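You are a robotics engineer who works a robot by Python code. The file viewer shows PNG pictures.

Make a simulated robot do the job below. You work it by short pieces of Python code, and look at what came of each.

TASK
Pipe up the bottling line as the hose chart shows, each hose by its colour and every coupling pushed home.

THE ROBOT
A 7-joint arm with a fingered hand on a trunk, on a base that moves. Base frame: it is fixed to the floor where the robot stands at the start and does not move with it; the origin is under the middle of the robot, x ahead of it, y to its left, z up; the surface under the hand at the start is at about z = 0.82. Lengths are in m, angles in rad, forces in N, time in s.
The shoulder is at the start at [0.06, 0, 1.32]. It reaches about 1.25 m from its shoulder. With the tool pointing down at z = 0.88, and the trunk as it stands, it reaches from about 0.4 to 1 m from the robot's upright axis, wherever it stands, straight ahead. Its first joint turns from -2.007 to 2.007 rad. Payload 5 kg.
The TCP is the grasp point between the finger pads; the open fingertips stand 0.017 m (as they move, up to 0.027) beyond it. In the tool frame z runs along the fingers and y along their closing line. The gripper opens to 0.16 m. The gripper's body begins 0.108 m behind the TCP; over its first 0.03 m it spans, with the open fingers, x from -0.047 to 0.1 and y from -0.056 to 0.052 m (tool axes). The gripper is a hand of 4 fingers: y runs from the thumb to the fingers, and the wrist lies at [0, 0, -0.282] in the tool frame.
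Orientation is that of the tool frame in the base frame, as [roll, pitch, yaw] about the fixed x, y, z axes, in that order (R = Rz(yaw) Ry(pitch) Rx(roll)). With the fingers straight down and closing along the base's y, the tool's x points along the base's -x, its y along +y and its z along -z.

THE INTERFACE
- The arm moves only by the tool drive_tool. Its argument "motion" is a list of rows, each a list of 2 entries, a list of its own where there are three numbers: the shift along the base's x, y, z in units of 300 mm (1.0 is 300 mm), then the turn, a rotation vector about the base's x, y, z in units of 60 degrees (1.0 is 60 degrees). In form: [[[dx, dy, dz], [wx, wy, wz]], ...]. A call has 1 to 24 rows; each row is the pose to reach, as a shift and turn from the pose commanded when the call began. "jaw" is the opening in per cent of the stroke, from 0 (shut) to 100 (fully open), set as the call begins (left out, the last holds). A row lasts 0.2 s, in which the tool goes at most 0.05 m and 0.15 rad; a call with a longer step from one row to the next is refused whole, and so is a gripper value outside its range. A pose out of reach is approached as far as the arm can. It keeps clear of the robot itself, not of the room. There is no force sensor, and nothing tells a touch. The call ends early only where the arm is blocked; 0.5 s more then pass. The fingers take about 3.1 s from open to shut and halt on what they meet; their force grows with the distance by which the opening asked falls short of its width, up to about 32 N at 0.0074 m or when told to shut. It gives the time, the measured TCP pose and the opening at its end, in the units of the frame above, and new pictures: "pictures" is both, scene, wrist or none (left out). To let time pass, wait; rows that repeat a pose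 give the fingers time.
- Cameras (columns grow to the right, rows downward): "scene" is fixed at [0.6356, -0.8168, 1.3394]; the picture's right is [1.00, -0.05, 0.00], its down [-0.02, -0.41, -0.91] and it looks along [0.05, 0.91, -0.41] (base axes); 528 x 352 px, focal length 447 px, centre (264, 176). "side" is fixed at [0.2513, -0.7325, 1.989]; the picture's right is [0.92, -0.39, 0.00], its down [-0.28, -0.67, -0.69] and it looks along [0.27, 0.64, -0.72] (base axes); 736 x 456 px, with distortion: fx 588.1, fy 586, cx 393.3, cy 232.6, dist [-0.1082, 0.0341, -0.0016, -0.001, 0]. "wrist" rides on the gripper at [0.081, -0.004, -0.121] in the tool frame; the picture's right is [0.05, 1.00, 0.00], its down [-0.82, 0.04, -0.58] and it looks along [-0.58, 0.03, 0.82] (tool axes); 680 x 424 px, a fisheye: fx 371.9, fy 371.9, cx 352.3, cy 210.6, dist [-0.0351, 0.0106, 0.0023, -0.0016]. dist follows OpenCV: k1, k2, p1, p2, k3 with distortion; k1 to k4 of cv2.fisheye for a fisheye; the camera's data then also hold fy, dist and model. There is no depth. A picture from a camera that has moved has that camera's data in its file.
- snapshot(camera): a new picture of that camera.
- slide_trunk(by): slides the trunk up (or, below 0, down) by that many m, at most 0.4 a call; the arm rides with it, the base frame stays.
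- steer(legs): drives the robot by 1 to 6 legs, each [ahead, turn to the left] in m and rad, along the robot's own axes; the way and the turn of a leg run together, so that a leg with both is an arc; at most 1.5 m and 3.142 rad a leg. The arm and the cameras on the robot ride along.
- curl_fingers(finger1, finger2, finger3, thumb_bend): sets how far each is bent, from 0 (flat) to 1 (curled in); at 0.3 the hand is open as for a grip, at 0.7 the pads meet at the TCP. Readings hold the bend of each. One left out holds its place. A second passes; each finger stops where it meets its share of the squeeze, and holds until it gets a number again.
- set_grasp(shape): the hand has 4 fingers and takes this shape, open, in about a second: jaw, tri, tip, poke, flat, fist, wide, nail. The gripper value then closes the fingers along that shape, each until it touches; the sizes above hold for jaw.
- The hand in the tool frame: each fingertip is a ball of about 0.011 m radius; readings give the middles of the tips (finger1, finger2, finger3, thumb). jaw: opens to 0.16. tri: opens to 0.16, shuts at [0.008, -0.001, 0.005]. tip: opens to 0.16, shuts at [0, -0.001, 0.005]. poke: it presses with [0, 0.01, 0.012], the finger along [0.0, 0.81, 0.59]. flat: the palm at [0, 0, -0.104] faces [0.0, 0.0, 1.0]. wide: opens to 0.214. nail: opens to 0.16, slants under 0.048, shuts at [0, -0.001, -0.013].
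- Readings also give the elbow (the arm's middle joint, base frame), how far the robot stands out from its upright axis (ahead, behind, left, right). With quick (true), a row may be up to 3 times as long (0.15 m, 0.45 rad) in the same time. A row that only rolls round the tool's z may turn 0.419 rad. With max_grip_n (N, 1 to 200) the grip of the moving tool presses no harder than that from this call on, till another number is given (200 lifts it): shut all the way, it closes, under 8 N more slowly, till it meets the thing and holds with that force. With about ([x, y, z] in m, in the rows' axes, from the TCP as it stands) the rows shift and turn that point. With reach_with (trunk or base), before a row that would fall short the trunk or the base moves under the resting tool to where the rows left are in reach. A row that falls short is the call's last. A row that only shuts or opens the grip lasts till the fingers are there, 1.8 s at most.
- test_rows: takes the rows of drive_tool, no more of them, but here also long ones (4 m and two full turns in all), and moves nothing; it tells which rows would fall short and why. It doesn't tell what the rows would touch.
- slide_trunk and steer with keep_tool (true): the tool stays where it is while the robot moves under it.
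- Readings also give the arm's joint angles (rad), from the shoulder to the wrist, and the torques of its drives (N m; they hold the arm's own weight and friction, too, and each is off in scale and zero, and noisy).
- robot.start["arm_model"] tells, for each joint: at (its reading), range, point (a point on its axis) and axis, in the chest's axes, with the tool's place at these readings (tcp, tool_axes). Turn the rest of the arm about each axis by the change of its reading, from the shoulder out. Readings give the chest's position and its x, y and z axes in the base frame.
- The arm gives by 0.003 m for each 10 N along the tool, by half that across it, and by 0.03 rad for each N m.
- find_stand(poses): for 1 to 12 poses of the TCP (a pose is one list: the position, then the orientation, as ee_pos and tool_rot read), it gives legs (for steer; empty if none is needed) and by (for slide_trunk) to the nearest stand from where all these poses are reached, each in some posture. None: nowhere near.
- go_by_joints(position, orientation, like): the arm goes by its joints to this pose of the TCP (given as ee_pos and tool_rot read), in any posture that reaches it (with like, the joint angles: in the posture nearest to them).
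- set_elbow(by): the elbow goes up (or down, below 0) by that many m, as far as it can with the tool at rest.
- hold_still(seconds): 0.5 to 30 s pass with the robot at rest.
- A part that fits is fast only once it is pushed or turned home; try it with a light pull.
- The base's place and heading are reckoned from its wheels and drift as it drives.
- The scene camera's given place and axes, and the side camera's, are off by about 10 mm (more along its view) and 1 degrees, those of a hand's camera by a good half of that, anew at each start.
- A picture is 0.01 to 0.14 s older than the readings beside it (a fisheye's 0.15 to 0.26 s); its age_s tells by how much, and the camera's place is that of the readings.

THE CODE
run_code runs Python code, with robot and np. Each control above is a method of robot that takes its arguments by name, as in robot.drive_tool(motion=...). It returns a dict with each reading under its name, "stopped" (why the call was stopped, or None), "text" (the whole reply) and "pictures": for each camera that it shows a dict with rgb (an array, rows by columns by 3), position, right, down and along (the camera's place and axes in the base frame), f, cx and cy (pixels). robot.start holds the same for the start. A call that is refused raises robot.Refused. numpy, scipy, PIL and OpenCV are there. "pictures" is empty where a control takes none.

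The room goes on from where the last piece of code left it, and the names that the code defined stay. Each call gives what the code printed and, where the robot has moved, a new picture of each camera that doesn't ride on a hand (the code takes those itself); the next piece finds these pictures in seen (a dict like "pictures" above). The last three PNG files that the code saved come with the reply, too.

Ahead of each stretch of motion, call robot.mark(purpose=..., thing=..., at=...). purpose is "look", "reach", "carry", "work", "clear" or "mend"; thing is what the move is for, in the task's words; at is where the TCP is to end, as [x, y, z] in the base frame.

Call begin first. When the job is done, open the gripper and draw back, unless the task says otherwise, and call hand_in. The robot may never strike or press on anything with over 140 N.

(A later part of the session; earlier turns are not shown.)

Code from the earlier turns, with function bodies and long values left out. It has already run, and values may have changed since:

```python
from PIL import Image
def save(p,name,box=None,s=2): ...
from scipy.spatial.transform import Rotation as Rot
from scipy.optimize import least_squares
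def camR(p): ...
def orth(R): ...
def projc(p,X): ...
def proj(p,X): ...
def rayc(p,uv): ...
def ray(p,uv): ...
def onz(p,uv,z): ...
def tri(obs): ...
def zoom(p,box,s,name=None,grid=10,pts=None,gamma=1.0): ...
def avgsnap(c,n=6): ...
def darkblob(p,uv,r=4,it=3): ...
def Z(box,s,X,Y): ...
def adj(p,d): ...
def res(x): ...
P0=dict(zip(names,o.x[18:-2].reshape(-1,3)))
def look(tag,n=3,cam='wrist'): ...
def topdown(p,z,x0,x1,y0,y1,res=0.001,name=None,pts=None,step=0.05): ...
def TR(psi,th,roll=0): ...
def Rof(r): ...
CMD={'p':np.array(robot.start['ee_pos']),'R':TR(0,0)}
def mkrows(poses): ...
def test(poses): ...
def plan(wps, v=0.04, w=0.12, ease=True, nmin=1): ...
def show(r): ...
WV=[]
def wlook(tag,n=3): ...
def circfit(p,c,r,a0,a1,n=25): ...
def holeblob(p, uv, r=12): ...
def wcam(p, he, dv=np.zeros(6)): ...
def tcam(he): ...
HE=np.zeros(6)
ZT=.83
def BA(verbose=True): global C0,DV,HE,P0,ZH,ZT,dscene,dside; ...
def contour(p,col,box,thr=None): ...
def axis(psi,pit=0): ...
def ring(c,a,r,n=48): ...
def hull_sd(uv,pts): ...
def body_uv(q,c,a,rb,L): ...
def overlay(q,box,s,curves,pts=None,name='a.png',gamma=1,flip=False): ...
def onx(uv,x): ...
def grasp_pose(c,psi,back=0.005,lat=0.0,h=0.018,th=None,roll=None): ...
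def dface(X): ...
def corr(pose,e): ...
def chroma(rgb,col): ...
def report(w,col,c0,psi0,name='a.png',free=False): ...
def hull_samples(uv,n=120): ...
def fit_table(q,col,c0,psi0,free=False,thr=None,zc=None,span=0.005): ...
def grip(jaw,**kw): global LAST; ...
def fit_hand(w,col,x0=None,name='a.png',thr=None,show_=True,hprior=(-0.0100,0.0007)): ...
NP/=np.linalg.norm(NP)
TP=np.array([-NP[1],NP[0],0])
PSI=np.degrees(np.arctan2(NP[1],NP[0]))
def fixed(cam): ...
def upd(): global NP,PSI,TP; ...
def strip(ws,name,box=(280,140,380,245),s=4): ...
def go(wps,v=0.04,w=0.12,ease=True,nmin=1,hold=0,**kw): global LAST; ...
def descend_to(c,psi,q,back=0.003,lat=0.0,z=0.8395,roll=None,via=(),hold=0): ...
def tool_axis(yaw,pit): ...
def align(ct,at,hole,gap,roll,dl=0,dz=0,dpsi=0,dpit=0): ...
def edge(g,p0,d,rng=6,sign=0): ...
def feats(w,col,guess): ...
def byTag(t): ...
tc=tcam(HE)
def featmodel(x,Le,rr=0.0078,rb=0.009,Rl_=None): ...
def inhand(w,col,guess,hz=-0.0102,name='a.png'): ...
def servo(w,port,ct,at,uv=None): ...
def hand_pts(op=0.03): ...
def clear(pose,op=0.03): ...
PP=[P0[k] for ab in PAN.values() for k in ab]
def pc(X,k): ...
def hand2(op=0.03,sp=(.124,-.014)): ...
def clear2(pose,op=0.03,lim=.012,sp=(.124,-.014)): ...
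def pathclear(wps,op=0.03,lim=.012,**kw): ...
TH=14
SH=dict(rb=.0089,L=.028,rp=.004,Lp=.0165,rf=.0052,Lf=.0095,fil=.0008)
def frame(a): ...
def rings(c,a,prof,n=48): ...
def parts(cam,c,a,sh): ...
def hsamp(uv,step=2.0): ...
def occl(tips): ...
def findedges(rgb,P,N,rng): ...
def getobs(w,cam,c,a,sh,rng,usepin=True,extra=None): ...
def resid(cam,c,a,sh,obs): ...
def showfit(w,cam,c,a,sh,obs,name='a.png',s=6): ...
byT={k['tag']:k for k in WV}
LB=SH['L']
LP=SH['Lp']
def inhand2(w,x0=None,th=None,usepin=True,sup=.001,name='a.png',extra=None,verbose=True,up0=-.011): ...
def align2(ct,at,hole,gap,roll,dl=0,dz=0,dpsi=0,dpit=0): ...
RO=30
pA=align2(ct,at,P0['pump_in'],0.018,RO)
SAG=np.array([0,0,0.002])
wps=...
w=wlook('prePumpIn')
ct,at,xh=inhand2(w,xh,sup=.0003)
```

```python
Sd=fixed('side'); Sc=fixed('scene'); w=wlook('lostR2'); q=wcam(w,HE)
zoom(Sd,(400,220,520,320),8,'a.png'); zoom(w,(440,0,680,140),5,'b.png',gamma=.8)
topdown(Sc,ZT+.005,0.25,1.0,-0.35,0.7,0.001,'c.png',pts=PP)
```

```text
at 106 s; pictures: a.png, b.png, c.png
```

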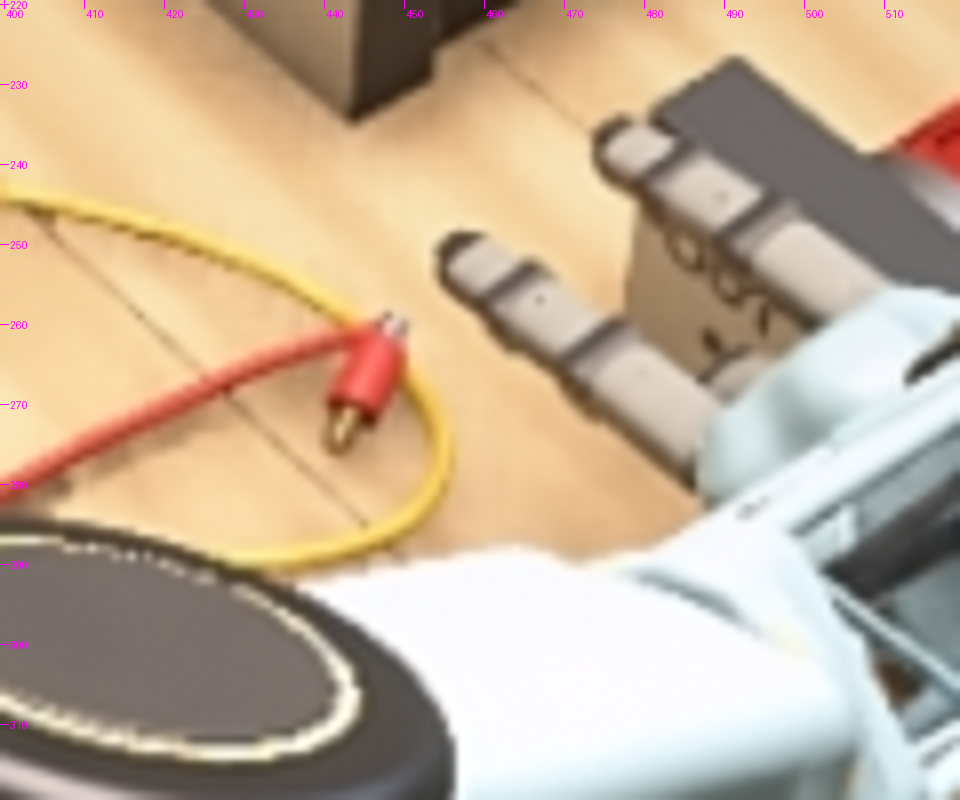

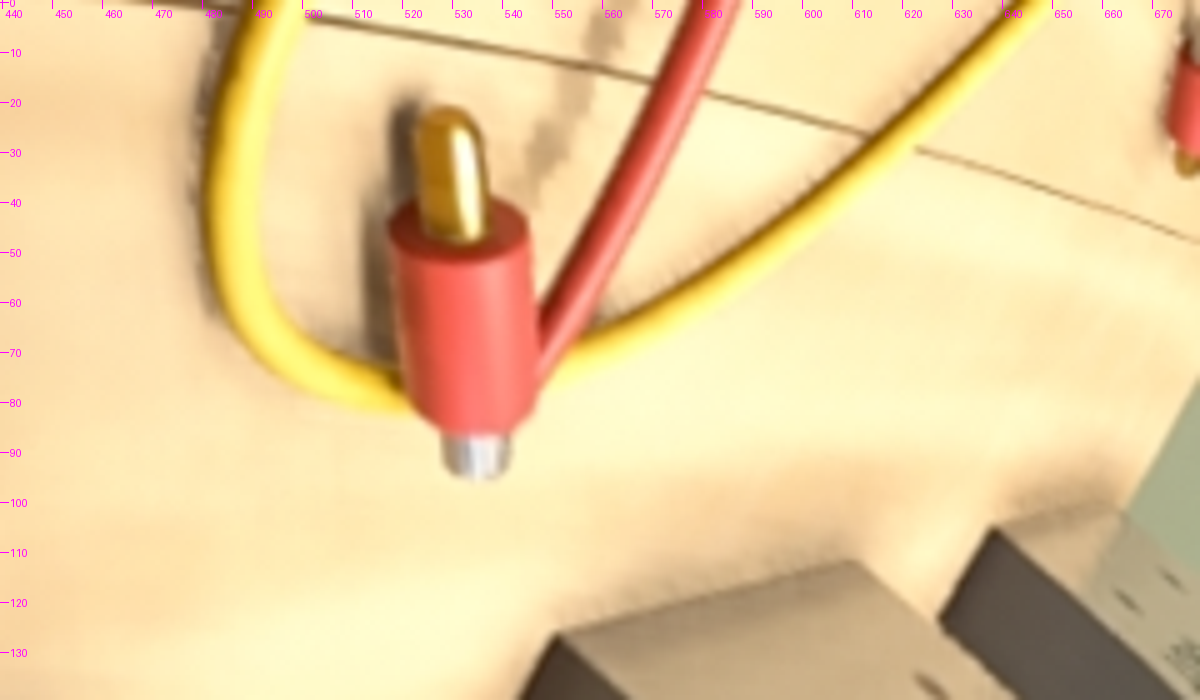

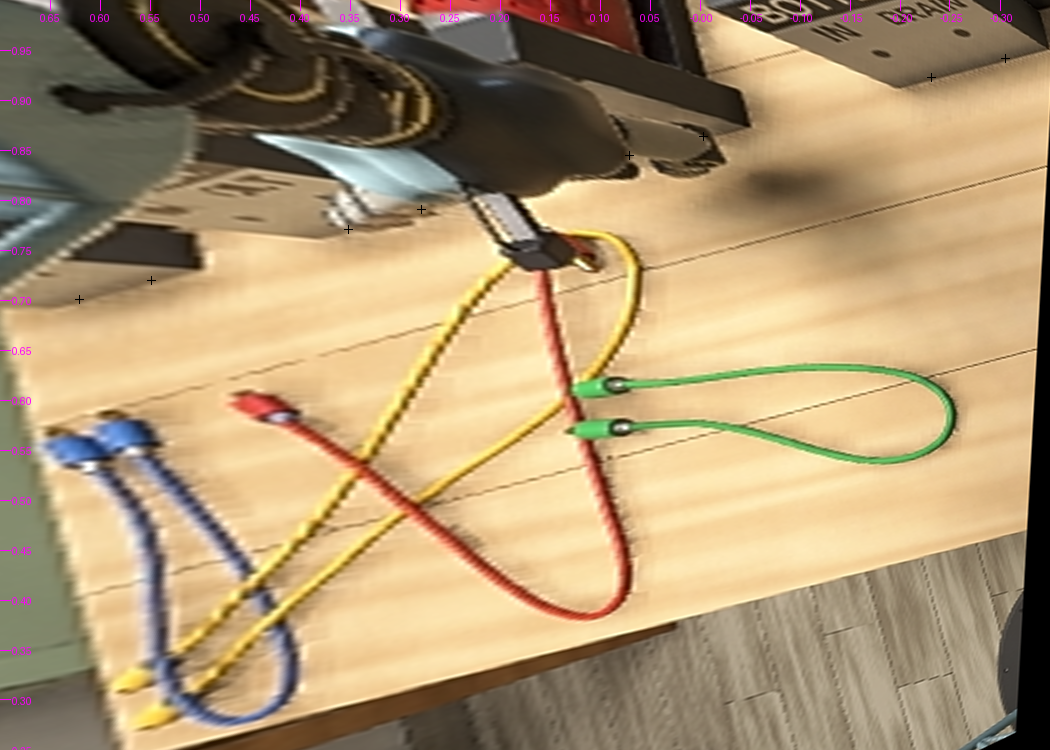

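```python
byT={k['tag']:k for k in WV}
tags=['liftR1','preKegOut','midR1','arcR1','preKegOut2','aboveR1z']
Wd=Image.new('RGB',(680*2,424*3))
for i,t in enumerate(tags): Wd.paste(zoom(byT[t],(0,0,680,424),1,None,grid=0,gamma=.8),((i%2)*680,(i//2)*424))
Wd.save('a.png')
for t in tags:
    R=byT[t]['Rt']; print(t,byT[t]['ee'],'roll',round(np.degrees(np.arcsin(R[2,1])),1), np.round(byT[t]['tips'][[1,3]],4).tolist())
zoom(byT['arcR1'],(220,40,460,280),4,'b.png',gamma=.7)
```

```text
liftR1 [0.7159 0.0104 0.8889] roll 5.2 [[-0.0004, 0.0132, 0.0058], [-0.0005, -0.0204, 0.0025]]
preKegOut [0.642  0.5261 0.8724] roll 27.9 [[-0.0004, 0.0132, 0.0058], [0.0, -0.0165, 0.0043]]
midR1 [0.6254 0.4402 0.9285] roll 10.2 [[0.0001, 0.0121, 0.0053], [-0.0001, -0.0199, 0.0027]]
arcR1 [0.5108 0.48   1.0584] roll 12.0 [[0.0002, 0.0135, 0.0048], [0.0003, -0.0211, 0.0033]]
preKegOut2 [0.6514 0.5285 0.8749] roll 31.9 [[0.0002, 0.0044, 0.002], [0.0001, -0.0156, 0.0022]]
aboveR1z [0.6383 0.5169 0.8676] roll 0.1 [[-0.0003, 0.0262, 0.006], [0.0002, -0.0279, 0.0041]]
at 106 s; pictures: a.png, b.png
```

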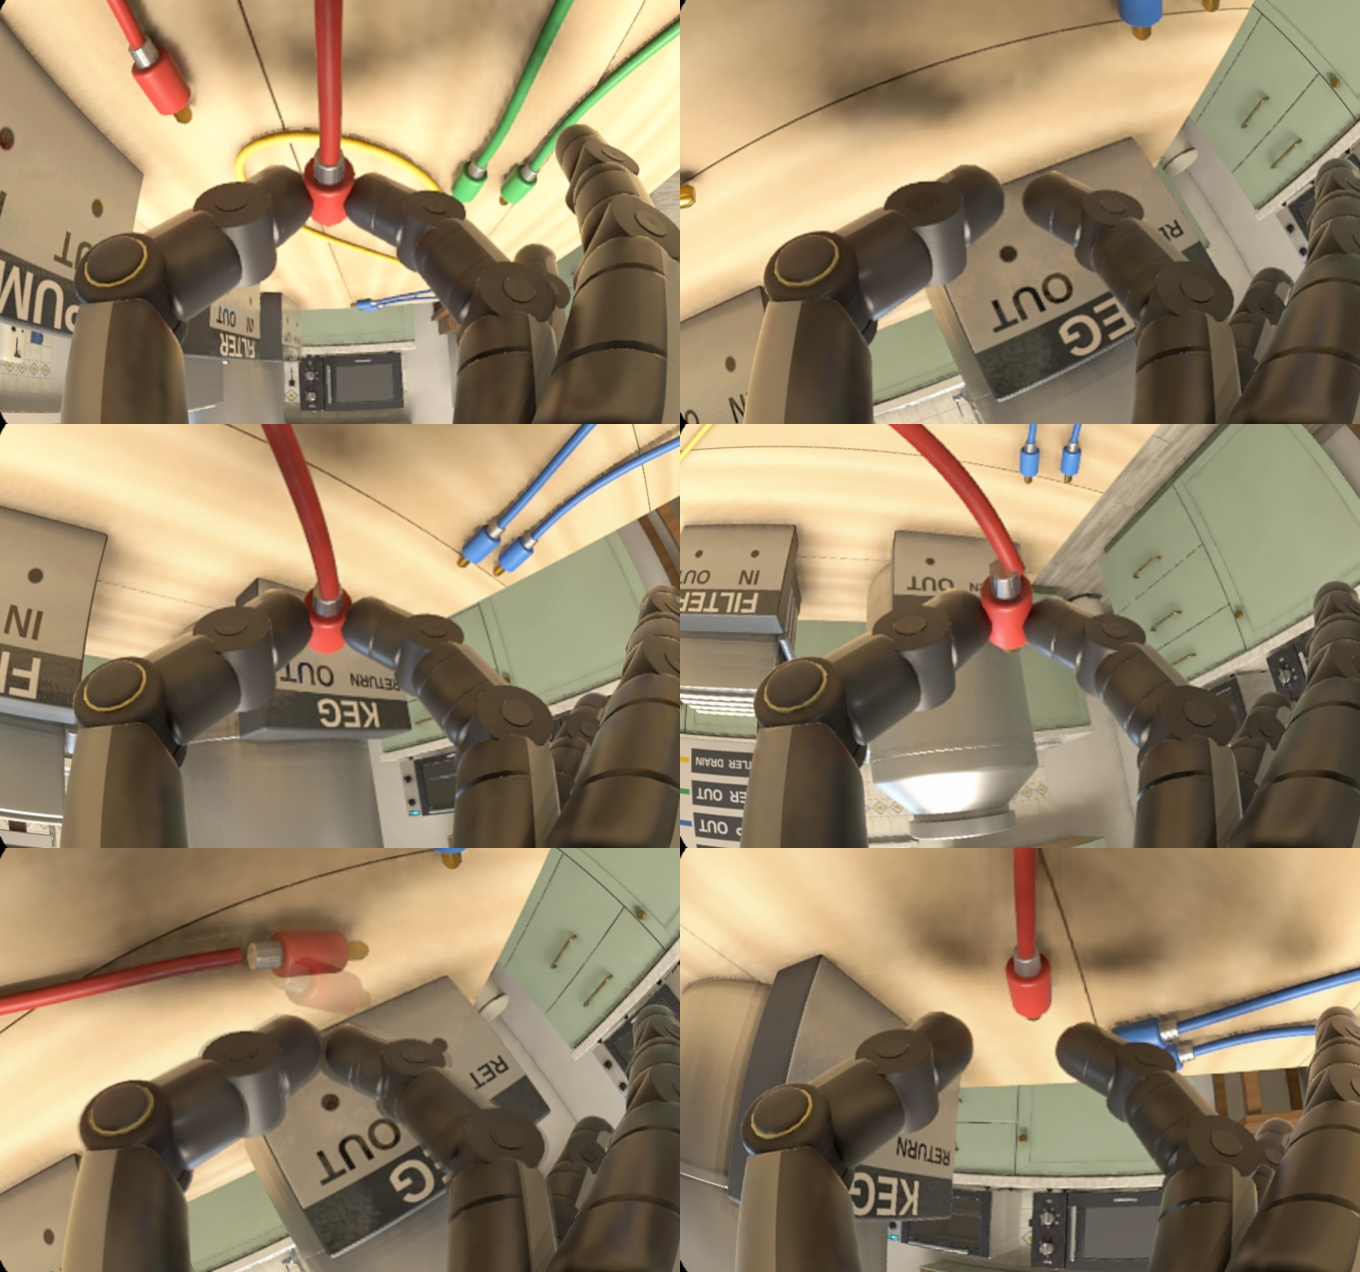

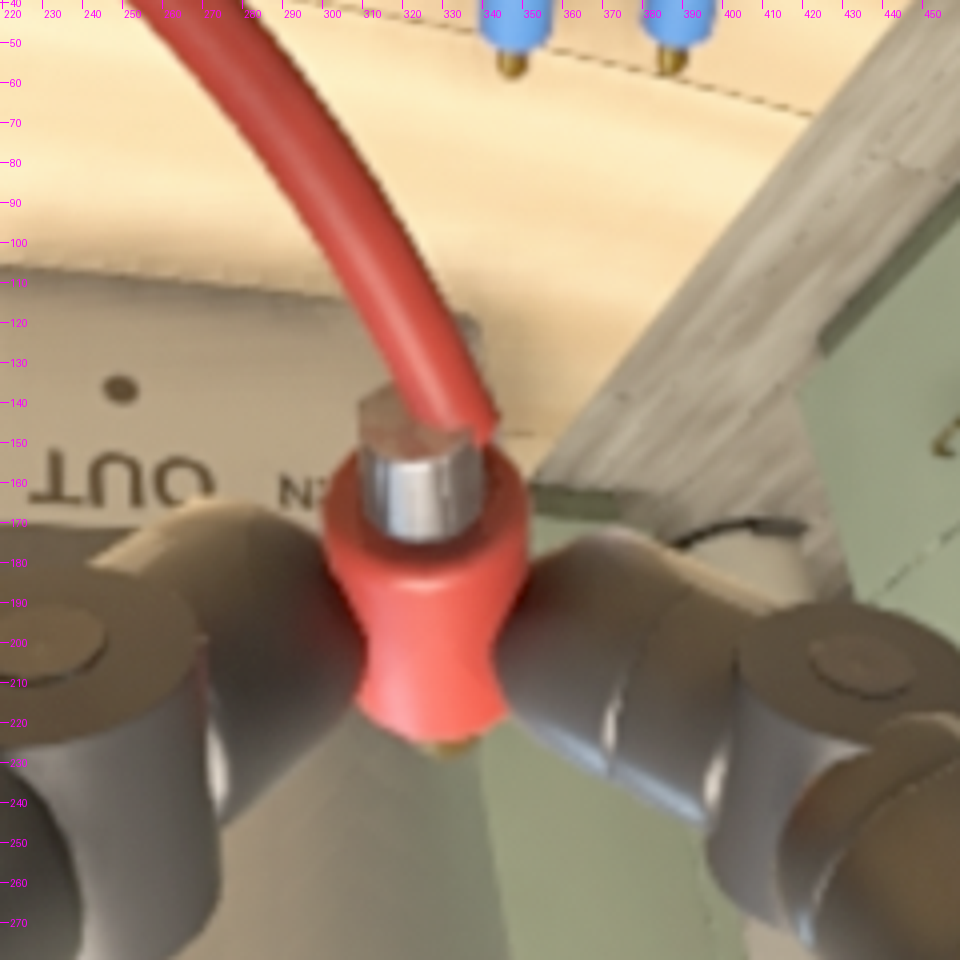

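```python
w=byT['lostR2']; q=wcam(w,HE)
def fitfree(views,c0,psi0,pit0=0,zfix=None,rngs=(6,4,3,2),names=()):
    x=np.r_[c0,psi0,pit0]; un=lambda x:(x[:3],axis(x[3],x[4]))
    for rng in rngs:
        O=[]
        for w_,q_ in views:
            ww=dict(w_); 
            if 'tips' not in ww: ww['tips']=np.array([[0,9,9.]]*4)*[0,1e-2,-1e-2]
            O.append(getobs(ww,q_,*un(x),SH,rng if 'tips' in w_ else min(rng,2)))
        def fun(x):
            r=np.concatenate([resid(q_,*un(x),SH,o) for (w_,q_),o in zip(views,O)]); r=np.sign(r)*np.sqrt(np.log1p((r/.5)**2))
            return r if zfix is None else np.r_[r,(x[2]-zfix)/.0001,x[4]/.1]
        o=least_squares(fun,x,x_scale=[.001,.001,.001,1,1]); x=o.x
    for (w_,q_),ob,nm in zip(views,O,names): showfit(w_,q_,*un(x),SH,ob,nm)
    return x
A_,r=tri([(q,np.array([529.5,23.])),(Sd,np.array([441.3,274.8]))]); B_,r2=tri([(q,np.array([535,92.])),(Sd,np.array([448.5,260.]))]); print(A_,r,B_,r2)
d=A_-B_; print(np.linalg.norm(d),np.degrees(np.arctan2(d[1],d[0])),np.degrees(np.arcsin(d[2]/np.linalg.norm(d))))
# hose centre line in the side and scene pictures
def centre(p,col,u,v0,v1):
    ch,t=chroma(p['rgb'],col); s=np.clip(ch[v0:v1,u]-.22,0,None); return np.array([u,(s*np.arange(v0,v1)).sum()/s.sum()])
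ls=np.array([centre(Sd,'red',u,int(262+(440-u)*.47)-6,int(262+(440-u)*.47)+7) for u in range(403,440,3)])
lw=np.array([[582.5,1],[575,17],[566,37],[557,55],[551,66]],float)
for uv in lw:
    best=min((np.linalg.norm(tri([(q,uv),(Sd,np.array([u,np.interp(u,ls[:,0],ls[:,1])]))])[1][1])+1e-3*np.random.rand(),u) for u in np.arange(403,441,.25))
    u=best[1]; X,r=tri([(q,uv),(Sd,np.array([u,np.interp(u,ls[:,0],ls[:,1])]))]); print(uv,u,np.round(X-[0,0,ZT],4),r)
zoom(Sc,(190,170,320,235),8,'a.png')
```

```text
[0.7297 0.107  0.8269] [array([0.4, 1.3]), array([-0.2,  0.3])] [0.7679 0.1399 0.8355] [array([ 0.1, -1.4]), array([ 0.3, -0.2])]
0.05108505330238208 -139.2185441198427 -9.710952296073982
[582.5   1. ] 424.5 [0.6957 0.1363 0.0153] [array([0.1, 0.2]), array([-0.,  0.])]
[575.  17.] 428.5 [0.7081 0.1382 0.0149] [array([0. , 0.1]), array([-0.,  0.])]
[566.  37.] 433.75 [0.7235 0.1389 0.0157] [array([-0. , -0.1]), array([ 0., -0.])]
[557.  55.] 438.75 [0.7378 0.1385 0.0166] [array([-0. , -0.1]), array([ 0., -0.])]
[551.  66.] 440.75 [0.7451 0.1385 0.0156] [array([-0.2, -2.9]), array([ 0.5, -0.5])]
at 106 s; pictures: a.png
```

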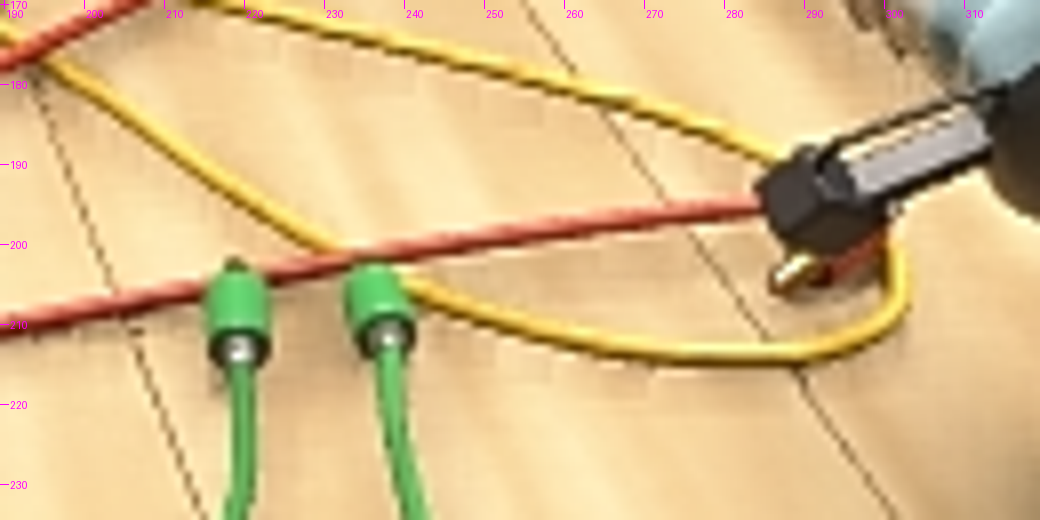

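```python
hp=np.array([0.695,0.136,0.822])
robot.mark(purpose='mend',thing='red hose',at=list(hp))
Rh=TR(6,5,3)
wps=[(np.array([0.775,0.0,0.895]),TR(15,11,20)),(np.array([0.705,0.11,0.905]),Rh)]
print(pathclear(wps,op=.012,lim=.02))
go(wps,v=0.035,w=0.12)
LAST=robot.set_grasp(shape='nail'); show(LAST)
go([(np.array([0.697,0.130,0.895]),Rh),(np.array([0.693,0.137,0.857]),Rh)],v=0.0052,hold=2,jaw=18)
w=wlook('aboveHose'); q=wcam(w,HE); print(LAST['grip_width'])
zoom(w,(0,0,680,424),1.8,'c.png',grid=50,pts=proj(q,np.array([[0.6957,0.1363,ZT+.0153],[0.7235,0.1389,ZT+.0157]])))
```

```text
{}
t 108.2 stopped None pos [0.7058, 0.1082, 0.9025] err mm [ 0.8 -1.8 -2.5] rot err [ 0.0026 -0.0056  0.0036]
  bend [0.0, 0.68, 0.0, 0.68] tips [[0.0299, 0.1261, -0.0157], [0.0003, 0.0132, 0.0054], [-0.0305, 0.1258, -0.0171], [-0.0001, -0.0188, 0.0054]]
  q [0.276, 1.087, 0.539, 1.831, -1.145, 0.449, -0.616] tau [0.35, -41.28, 11.31, -5.12, -0.12, -0.32, 0.23] elbow [0.5057, -0.1029, 1.5662]
t 109.1 stopped None pos [0.7064, 0.1106, 0.9024] err mm [ 1.4  0.6 -2.6] rot err [ 0.0034 -0.0035  0.0057]
  bend [0.01, 0.31, 0.02, 0.3] tips [[0.03, 0.1253, -0.0151], [-0.0007, 0.088, 0.0082], [-0.0309, 0.124, -0.0142], [0.0003, -0.088, 0.0064]]
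  q [0.276, 1.089, 0.541, 1.829, -1.143, 0.45, -0.62] tau [-0.53, -41.62, 11.87, -5.0, -0.09, -0.33, 0.22] elbow [0.5095, -0.1042, 1.5646]
t 112.8 stopped None pos [0.6951, 0.1365, 0.8562] err mm [ 2.1 -0.5 -0.8] rot err [ 0.0034 -0.0035  0.0057]
  bend [0.02, 0.68, 0.02, 0.53] tips [[0.0296, 0.1236, -0.0145], [-0.0002, 0.0245, -0.0124], [-0.0299, 0.1253, -0.0153], [-0.0001, -0.0275, -0.0144]]
  q [0.182, 1.147, 0.468, 1.808, -1.215, 0.384, -0.499] tau [-0.23, -43.33, 10.02, -5.52, 0.05, -0.34, 0.21] elbow [0.5268, -0.0667, 1.5335]
0.0283
at 113 s; pictures: scene, side, c.png
```

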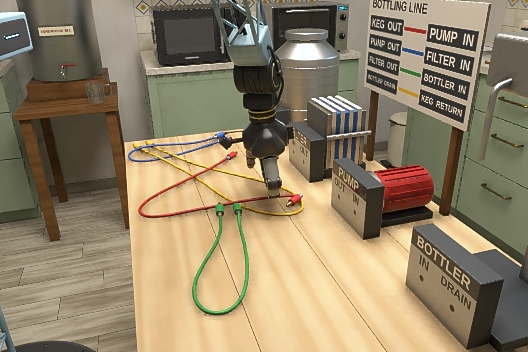

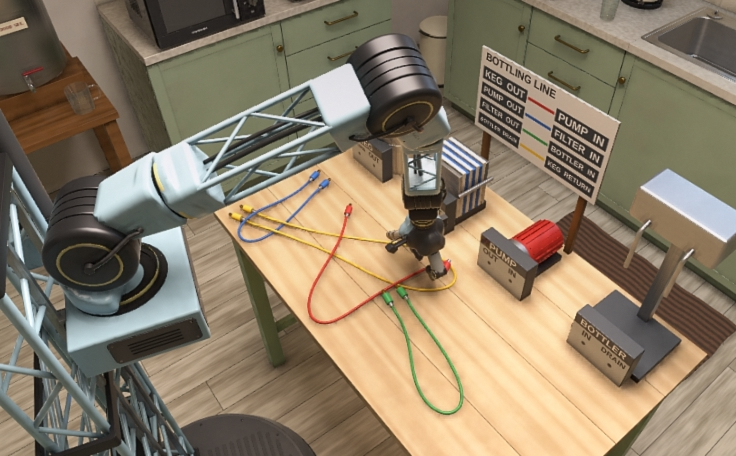

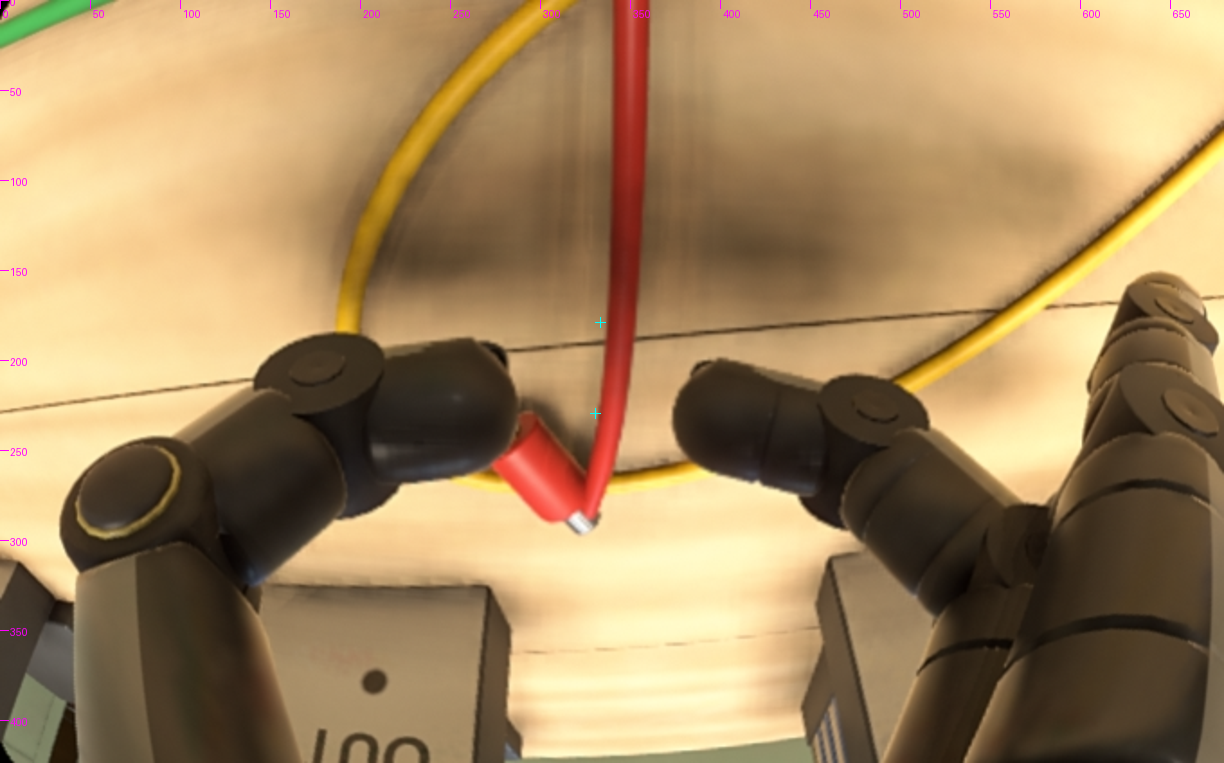

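```python
Sc=fixed('scene'); Sd=fixed('side')
def centreu(p,col,v,u0,u1,t=.25):
    ch,_=chroma(p['rgb'],col); s=np.clip(ch[v,u0:u1]-t,0,None); return np.array([(s*np.arange(u0,u1)).sum()/s.sum(),v])
lw=[centreu(w,'red',v,325,370) for v in (20,60,100,140,180,220)]
lc=np.array([centre(Sc,'red',u,190,204) for u in list(range(244,262,2))+list(range(281,288,2))]); pf=np.polyfit(lc[:,0],lc[:,1],1); print(np.round(lc,1).tolist())
for uv in lw:
    u=min((np.linalg.norm(tri([(q,uv),(Sc,np.array([u,np.polyval(pf,u)]))])[1][0]),u) for u in np.arange(230,300,.1))[1]
    X,r=tri([(q,uv),(Sc,np.array([u,np.polyval(pf,u)]))]); print(np.round(uv,1),round(u,1),np.round(X-[0,0,ZT],4))
print(proj(q,P0['pump_out']),holeblob(w,(208,379),10))
zoom(Sc,(200,160,320,230),8,'a.png')
```

```text
[[244.0, 200.7], [246.0, 200.5], [248.0, 200.0], [250.0, 199.8], [252.0, 199.5], [254.0, 199.2], [256.0, 198.7], [258.0, 198.7], [260.0, 198.4], [281.0, 196.1], [283.0, 195.9], [285.0, 195.9], [287.0, 195.7]]
[350.3  20. ] 245.1 [0.6323 0.1331 0.0077]
[349.8  60. ] 251.3 [0.6473 0.1355 0.0079]
[348.8 100. ] 257.9 [0.6633 0.1377 0.0082]
[347.2 140. ] 264.9 [0.6804 0.1399 0.0088]
[344.7 180. ] 272.8 [0.6997 0.1419 0.0096]
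[340.4 220. ] 281.7 [0.7216 0.1433 0.011 ]
[[207.4301 376.1216]] [207.5937 378.3824]
at 113 s; pictures: a.png
```

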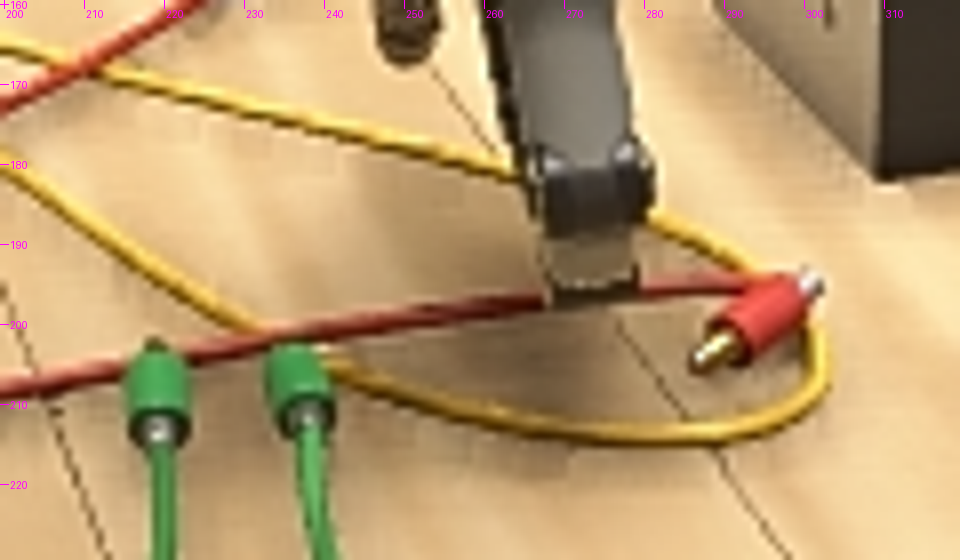

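```python
e=q['tcp']-CMD['p']; print(e)
Rh=TR(5,3,2); p=np.array([0.699-e[0],0.142-e[1],0.8234])
go([(p,Rh)],v=0.012,hold=1)
grip(0,max_grip_n=6)
w=wlook('gripHose')
zoom(w,(180,100,500,340),4,'c.png',grid=20,gamma=.6)
```

```text
[ 0.0012 -0.0008 -0.0007]
t 114.2 stopped None pos [0.6996, 0.1425, 0.8216] err mm [ 1.8 -0.3 -1.8] rot err [-0.0012 -0.0018 -0.0029]
  bend [0.01, 0.68, 0.01, 0.53] tips [[0.0297, 0.1248, -0.0151], [-0.0002, 0.0245, -0.0124], [-0.0299, 0.1253, -0.0153], [-0.0001, -0.0275, -0.0144]]
  q [0.155, 1.222, 0.466, 1.728, -1.178, 0.431, -0.522] tau [-0.98, -43.37, 9.95, -4.09, -0.02, -0.32, 0.31] elbow [0.5399, -0.0543, 1.5021]
t 115.9 stopped None pos [0.6996, 0.1424, 0.8218] err mm [ 1.8 -0.4 -1.6] rot err [-0.0012 -0.0018 -0.0029]
  bend [0.03, 0.74, 0.02, 0.6] tips [[0.0298, 0.1222, -0.0139], [-0.0002, 0.0106, -0.0111], [-0.0304, 0.1242, -0.0137], [-0.0006, -0.0168, -0.0136]]
  q [0.155, 1.22, 0.466, 1.728, -1.178, 0.431, -0.52] tau [-0.45, -43.77, 10.25, -3.75, 0.01, -0.3, 0.14] elbow [0.5388, -0.0561, 1.5006]
  width 0.0011
at 116 s; pictures: scene, side, c.png
```

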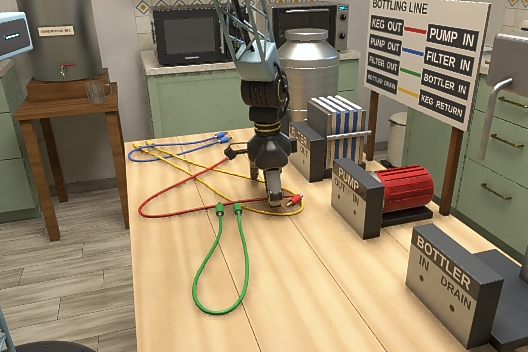

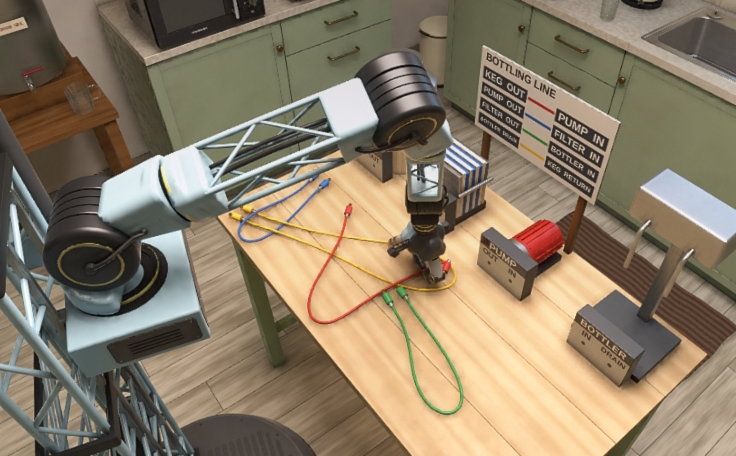

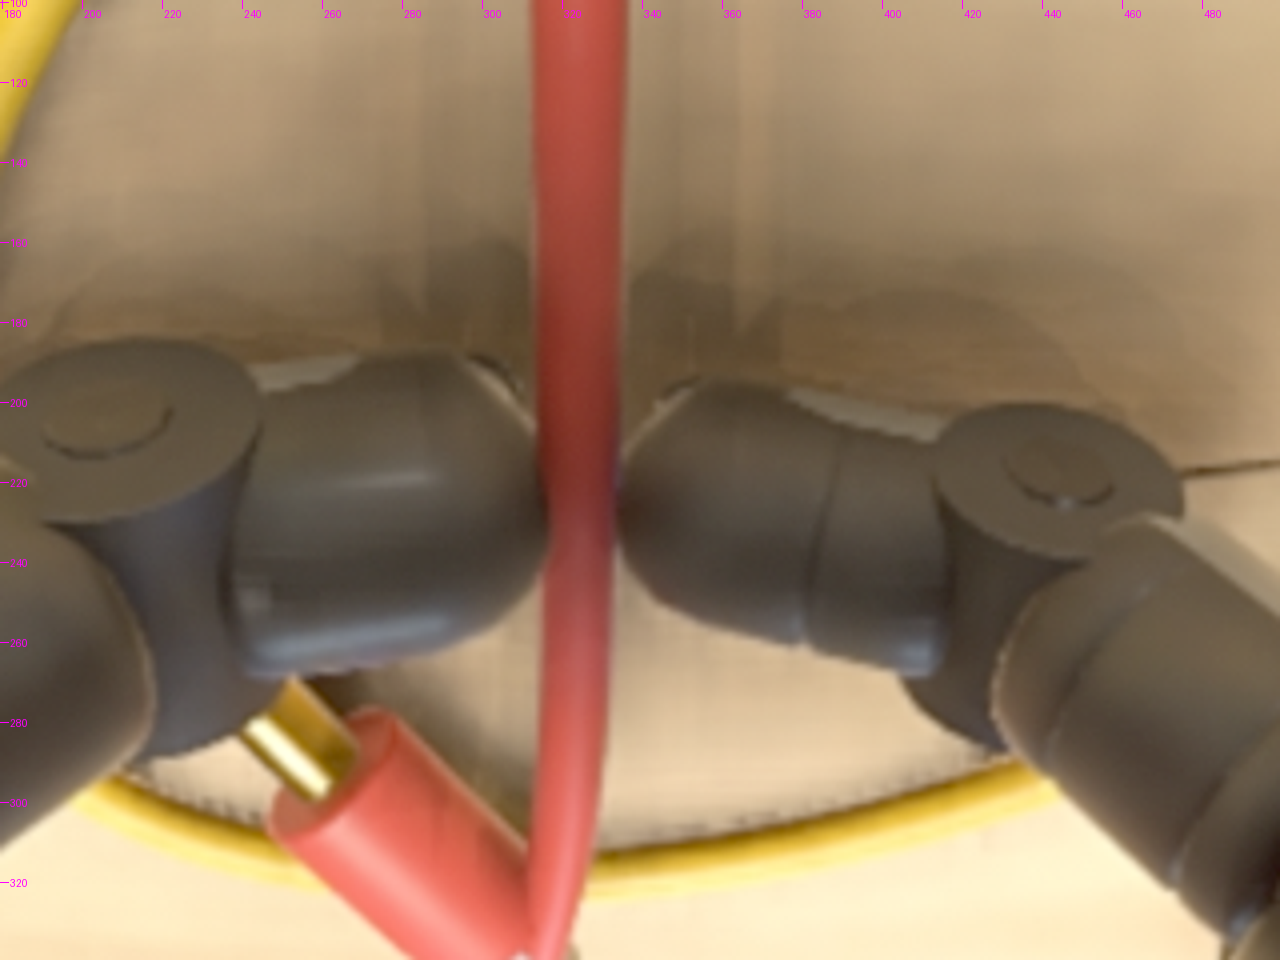

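```python
robot.mark(purpose='mend',thing='red hose',at=[0.70,0.0,0.825])
wps=[(CMD['p']+[0.002,0.012,0.016],CMD['R']),(np.array([0.705,0.16,0.875]),TR(5,0,2)),(np.array([0.705,0.14,0.915]),TR(3,-4,2))]
go(wps,v=0.014,w=0.07,hold=2)
w=wlook('liftHose')
zoom(w,(0,0,680,424),1.6,'c.png',grid=50,gamma=.8)
Sc=fixed('scene'); zoom(Sc,(120,110,360,260),5,'a.png',grid=20)
```

```text
t 118.5 stopped None pos [0.7062, 0.1408, 0.913] err mm [ 1.2  0.8 -2. ] rot err [ 0.0023  0.0054 -0.0034]
  bend [0.27, 0.74, 0.27, 0.6] tips [[0.0298, 0.0944, 0.0034], [-0.0002, 0.0106, -0.0111], [-0.0299, 0.0938, 0.005], [0.0003, -0.0159, -0.0127]]
  q [0.286, 1.161, 0.667, 1.696, -0.953, 0.717, -0.74] tau [0.48, -43.28, 14.04, -6.32, 0.14, -0.03, 0.15] elbow [0.5197, -0.1051, 1.5325]
at 119 s; pictures: scene, side, c.png, a.png
```

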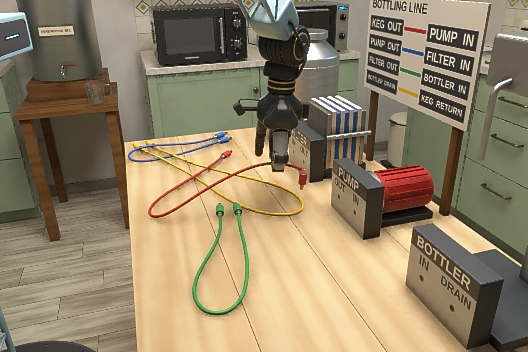

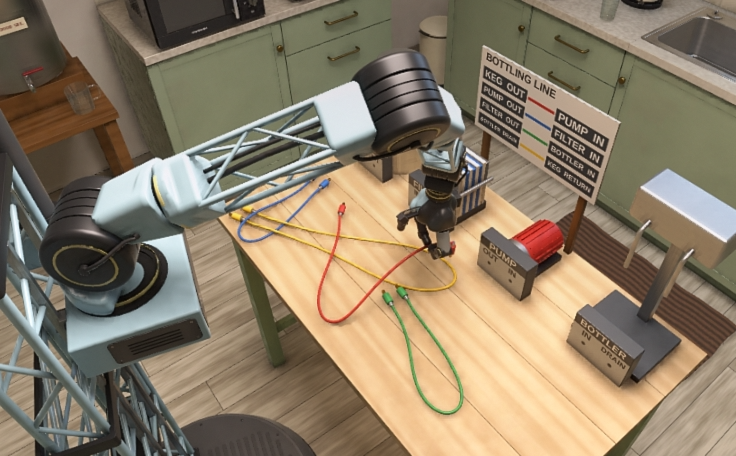

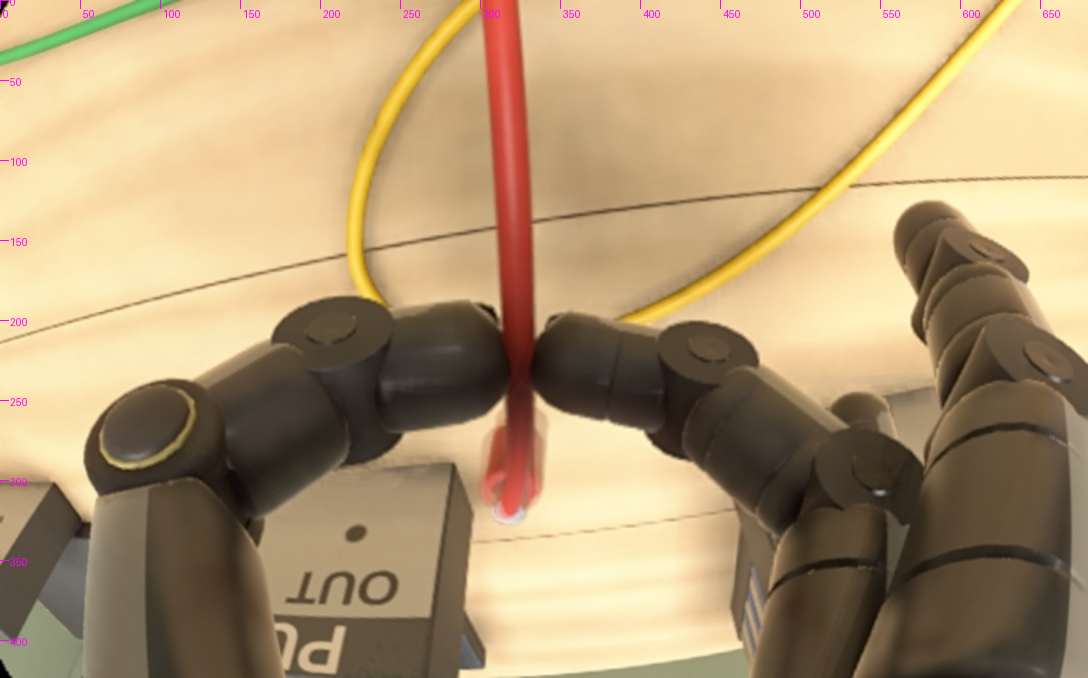

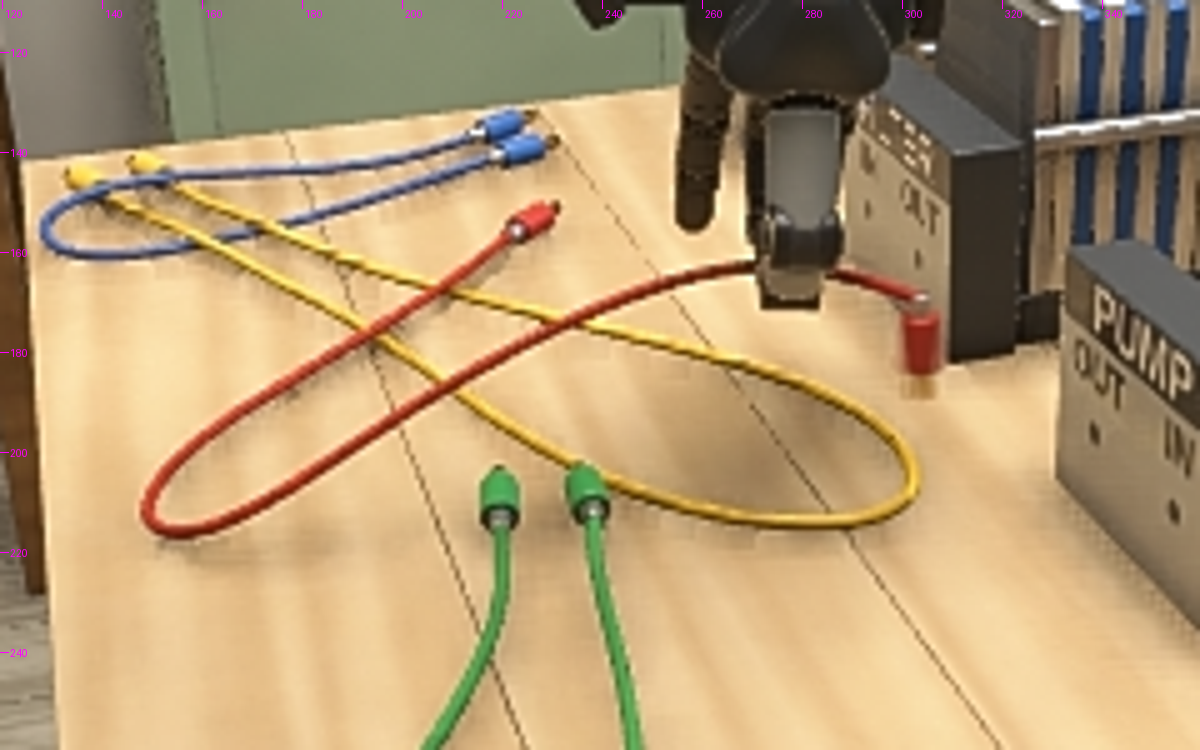

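```python
wps=[(np.array([0.718,0.07,0.915]),TR(-4,-5,4)),(np.array([0.745,-0.005,0.897]),TR(-12,-6,6))]
go(wps,v=0.018,w=0.07,hold=2)
w=wlook('overLay',1); q=wcam(w,HE)
zoom(w,(0,0,680,424),1.6,'c.png',grid=50,gamma=.8)
Sc=fixed('scene'); zoom(Sc,(140,130,380,280),5,'a.png',grid=20)
```

```text
t 123.7 stopped None pos [0.7466, -0.0056, 0.8942] err mm [ 1.6 -0.6 -2.8] rot err [ 0.0012 -0.0004  0.0037]
  bend [0.27, 0.74, 0.27, 0.6] tips [[0.0298, 0.0944, 0.0034], [-0.0002, 0.0106, -0.0111], [-0.0305, 0.0948, 0.0052], [0.0003, -0.0159, -0.0127]]
  q [0.52, 1.229, 0.679, 1.588, -0.852, 0.735, -0.853] tau [-1.16, -45.44, 14.07, -5.78, 0.09, -0.11, 0.25] elbow [0.4914, -0.2167, 1.5032]
at 124 s; pictures: scene, side, c.png, a.png
```

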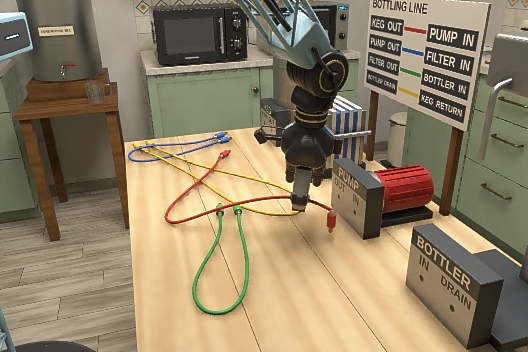

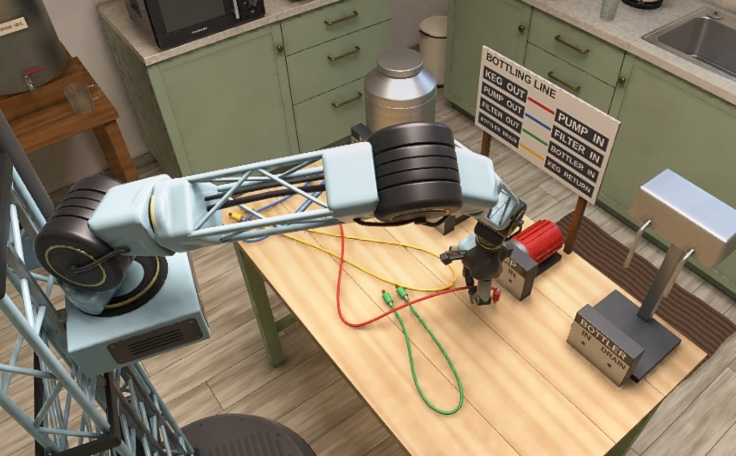

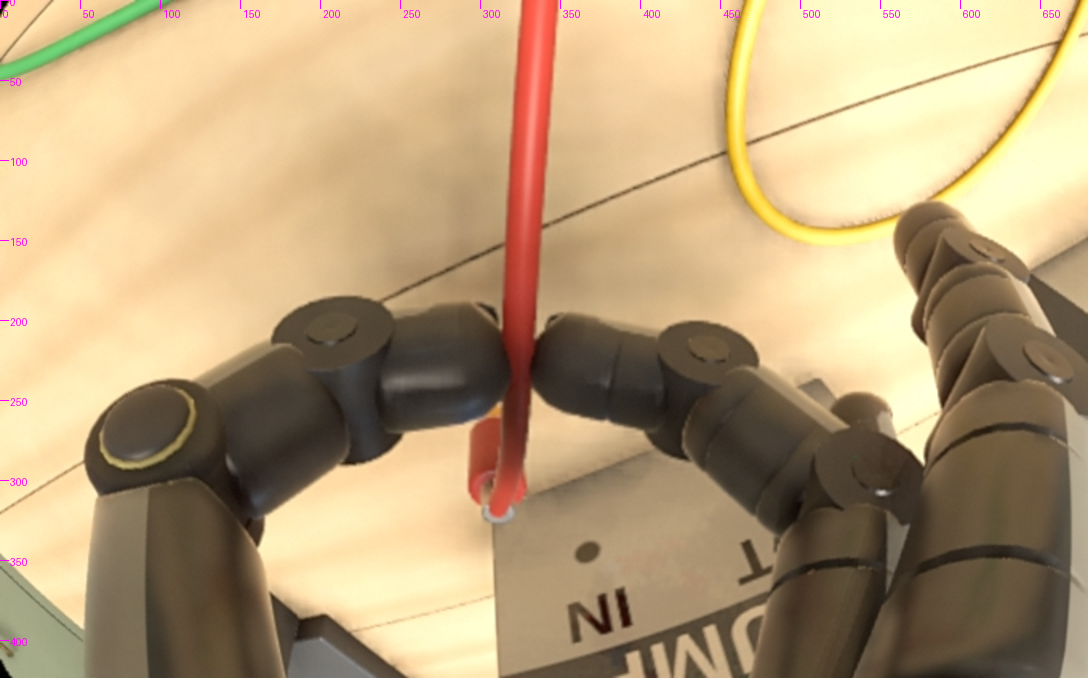

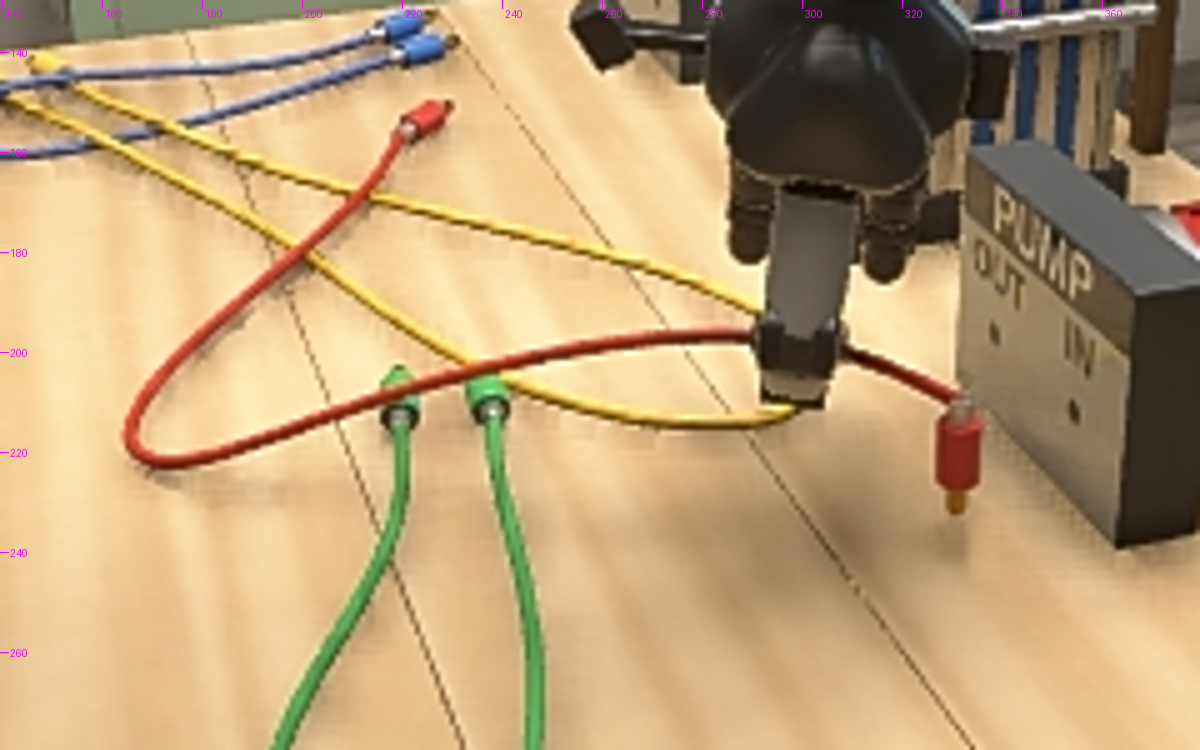

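```python
p0=CMD['p'].copy(); U=np.array([0,0,1.])
wps=[(p0-NP*.002-U*.013,TR(-12,-6,6)),(p0-NP*.02-U*.021,TR(-12,-6,7)),(p0-NP*.04-U*.037,TR(-12,-6,8)),(p0-NP*.058-U*.058,TR(-12,-6,8))]
go(wps,v=0.011,w=0.07,hold=2)
w=wlook('laid',1); q=wcam(w,HE)
zoom(w,(0,0,680,424),1.6,'c.png',grid=50,gamma=.8)
Sc=fixed('scene'); zoom(Sc,(140,130,380,280),5,'a.png',grid=20)
```

```text
t 127.7 stopped None pos [0.6881, -0.0205, 0.8374] err mm [-0.8 -0.9 -1.6] rot err [-0.0023  0.0028  0.0015]
  bend [0.27, 0.74, 0.27, 0.6] tips [[0.0298, 0.0944, 0.0034], [-0.0002, 0.0106, -0.0111], [-0.0305, 0.0948, 0.0052], [0.0003, -0.0159, -0.0127]]
  q [0.56, 1.269, 0.614, 1.696, -0.927, 0.586, -0.815] tau [-0.73, -42.55, 13.94, -4.3, 0.02, -0.07, 0.17] elbow [0.4848, -0.2392, 1.4793]
at 128 s; pictures: scene, side, c.png, a.png
```

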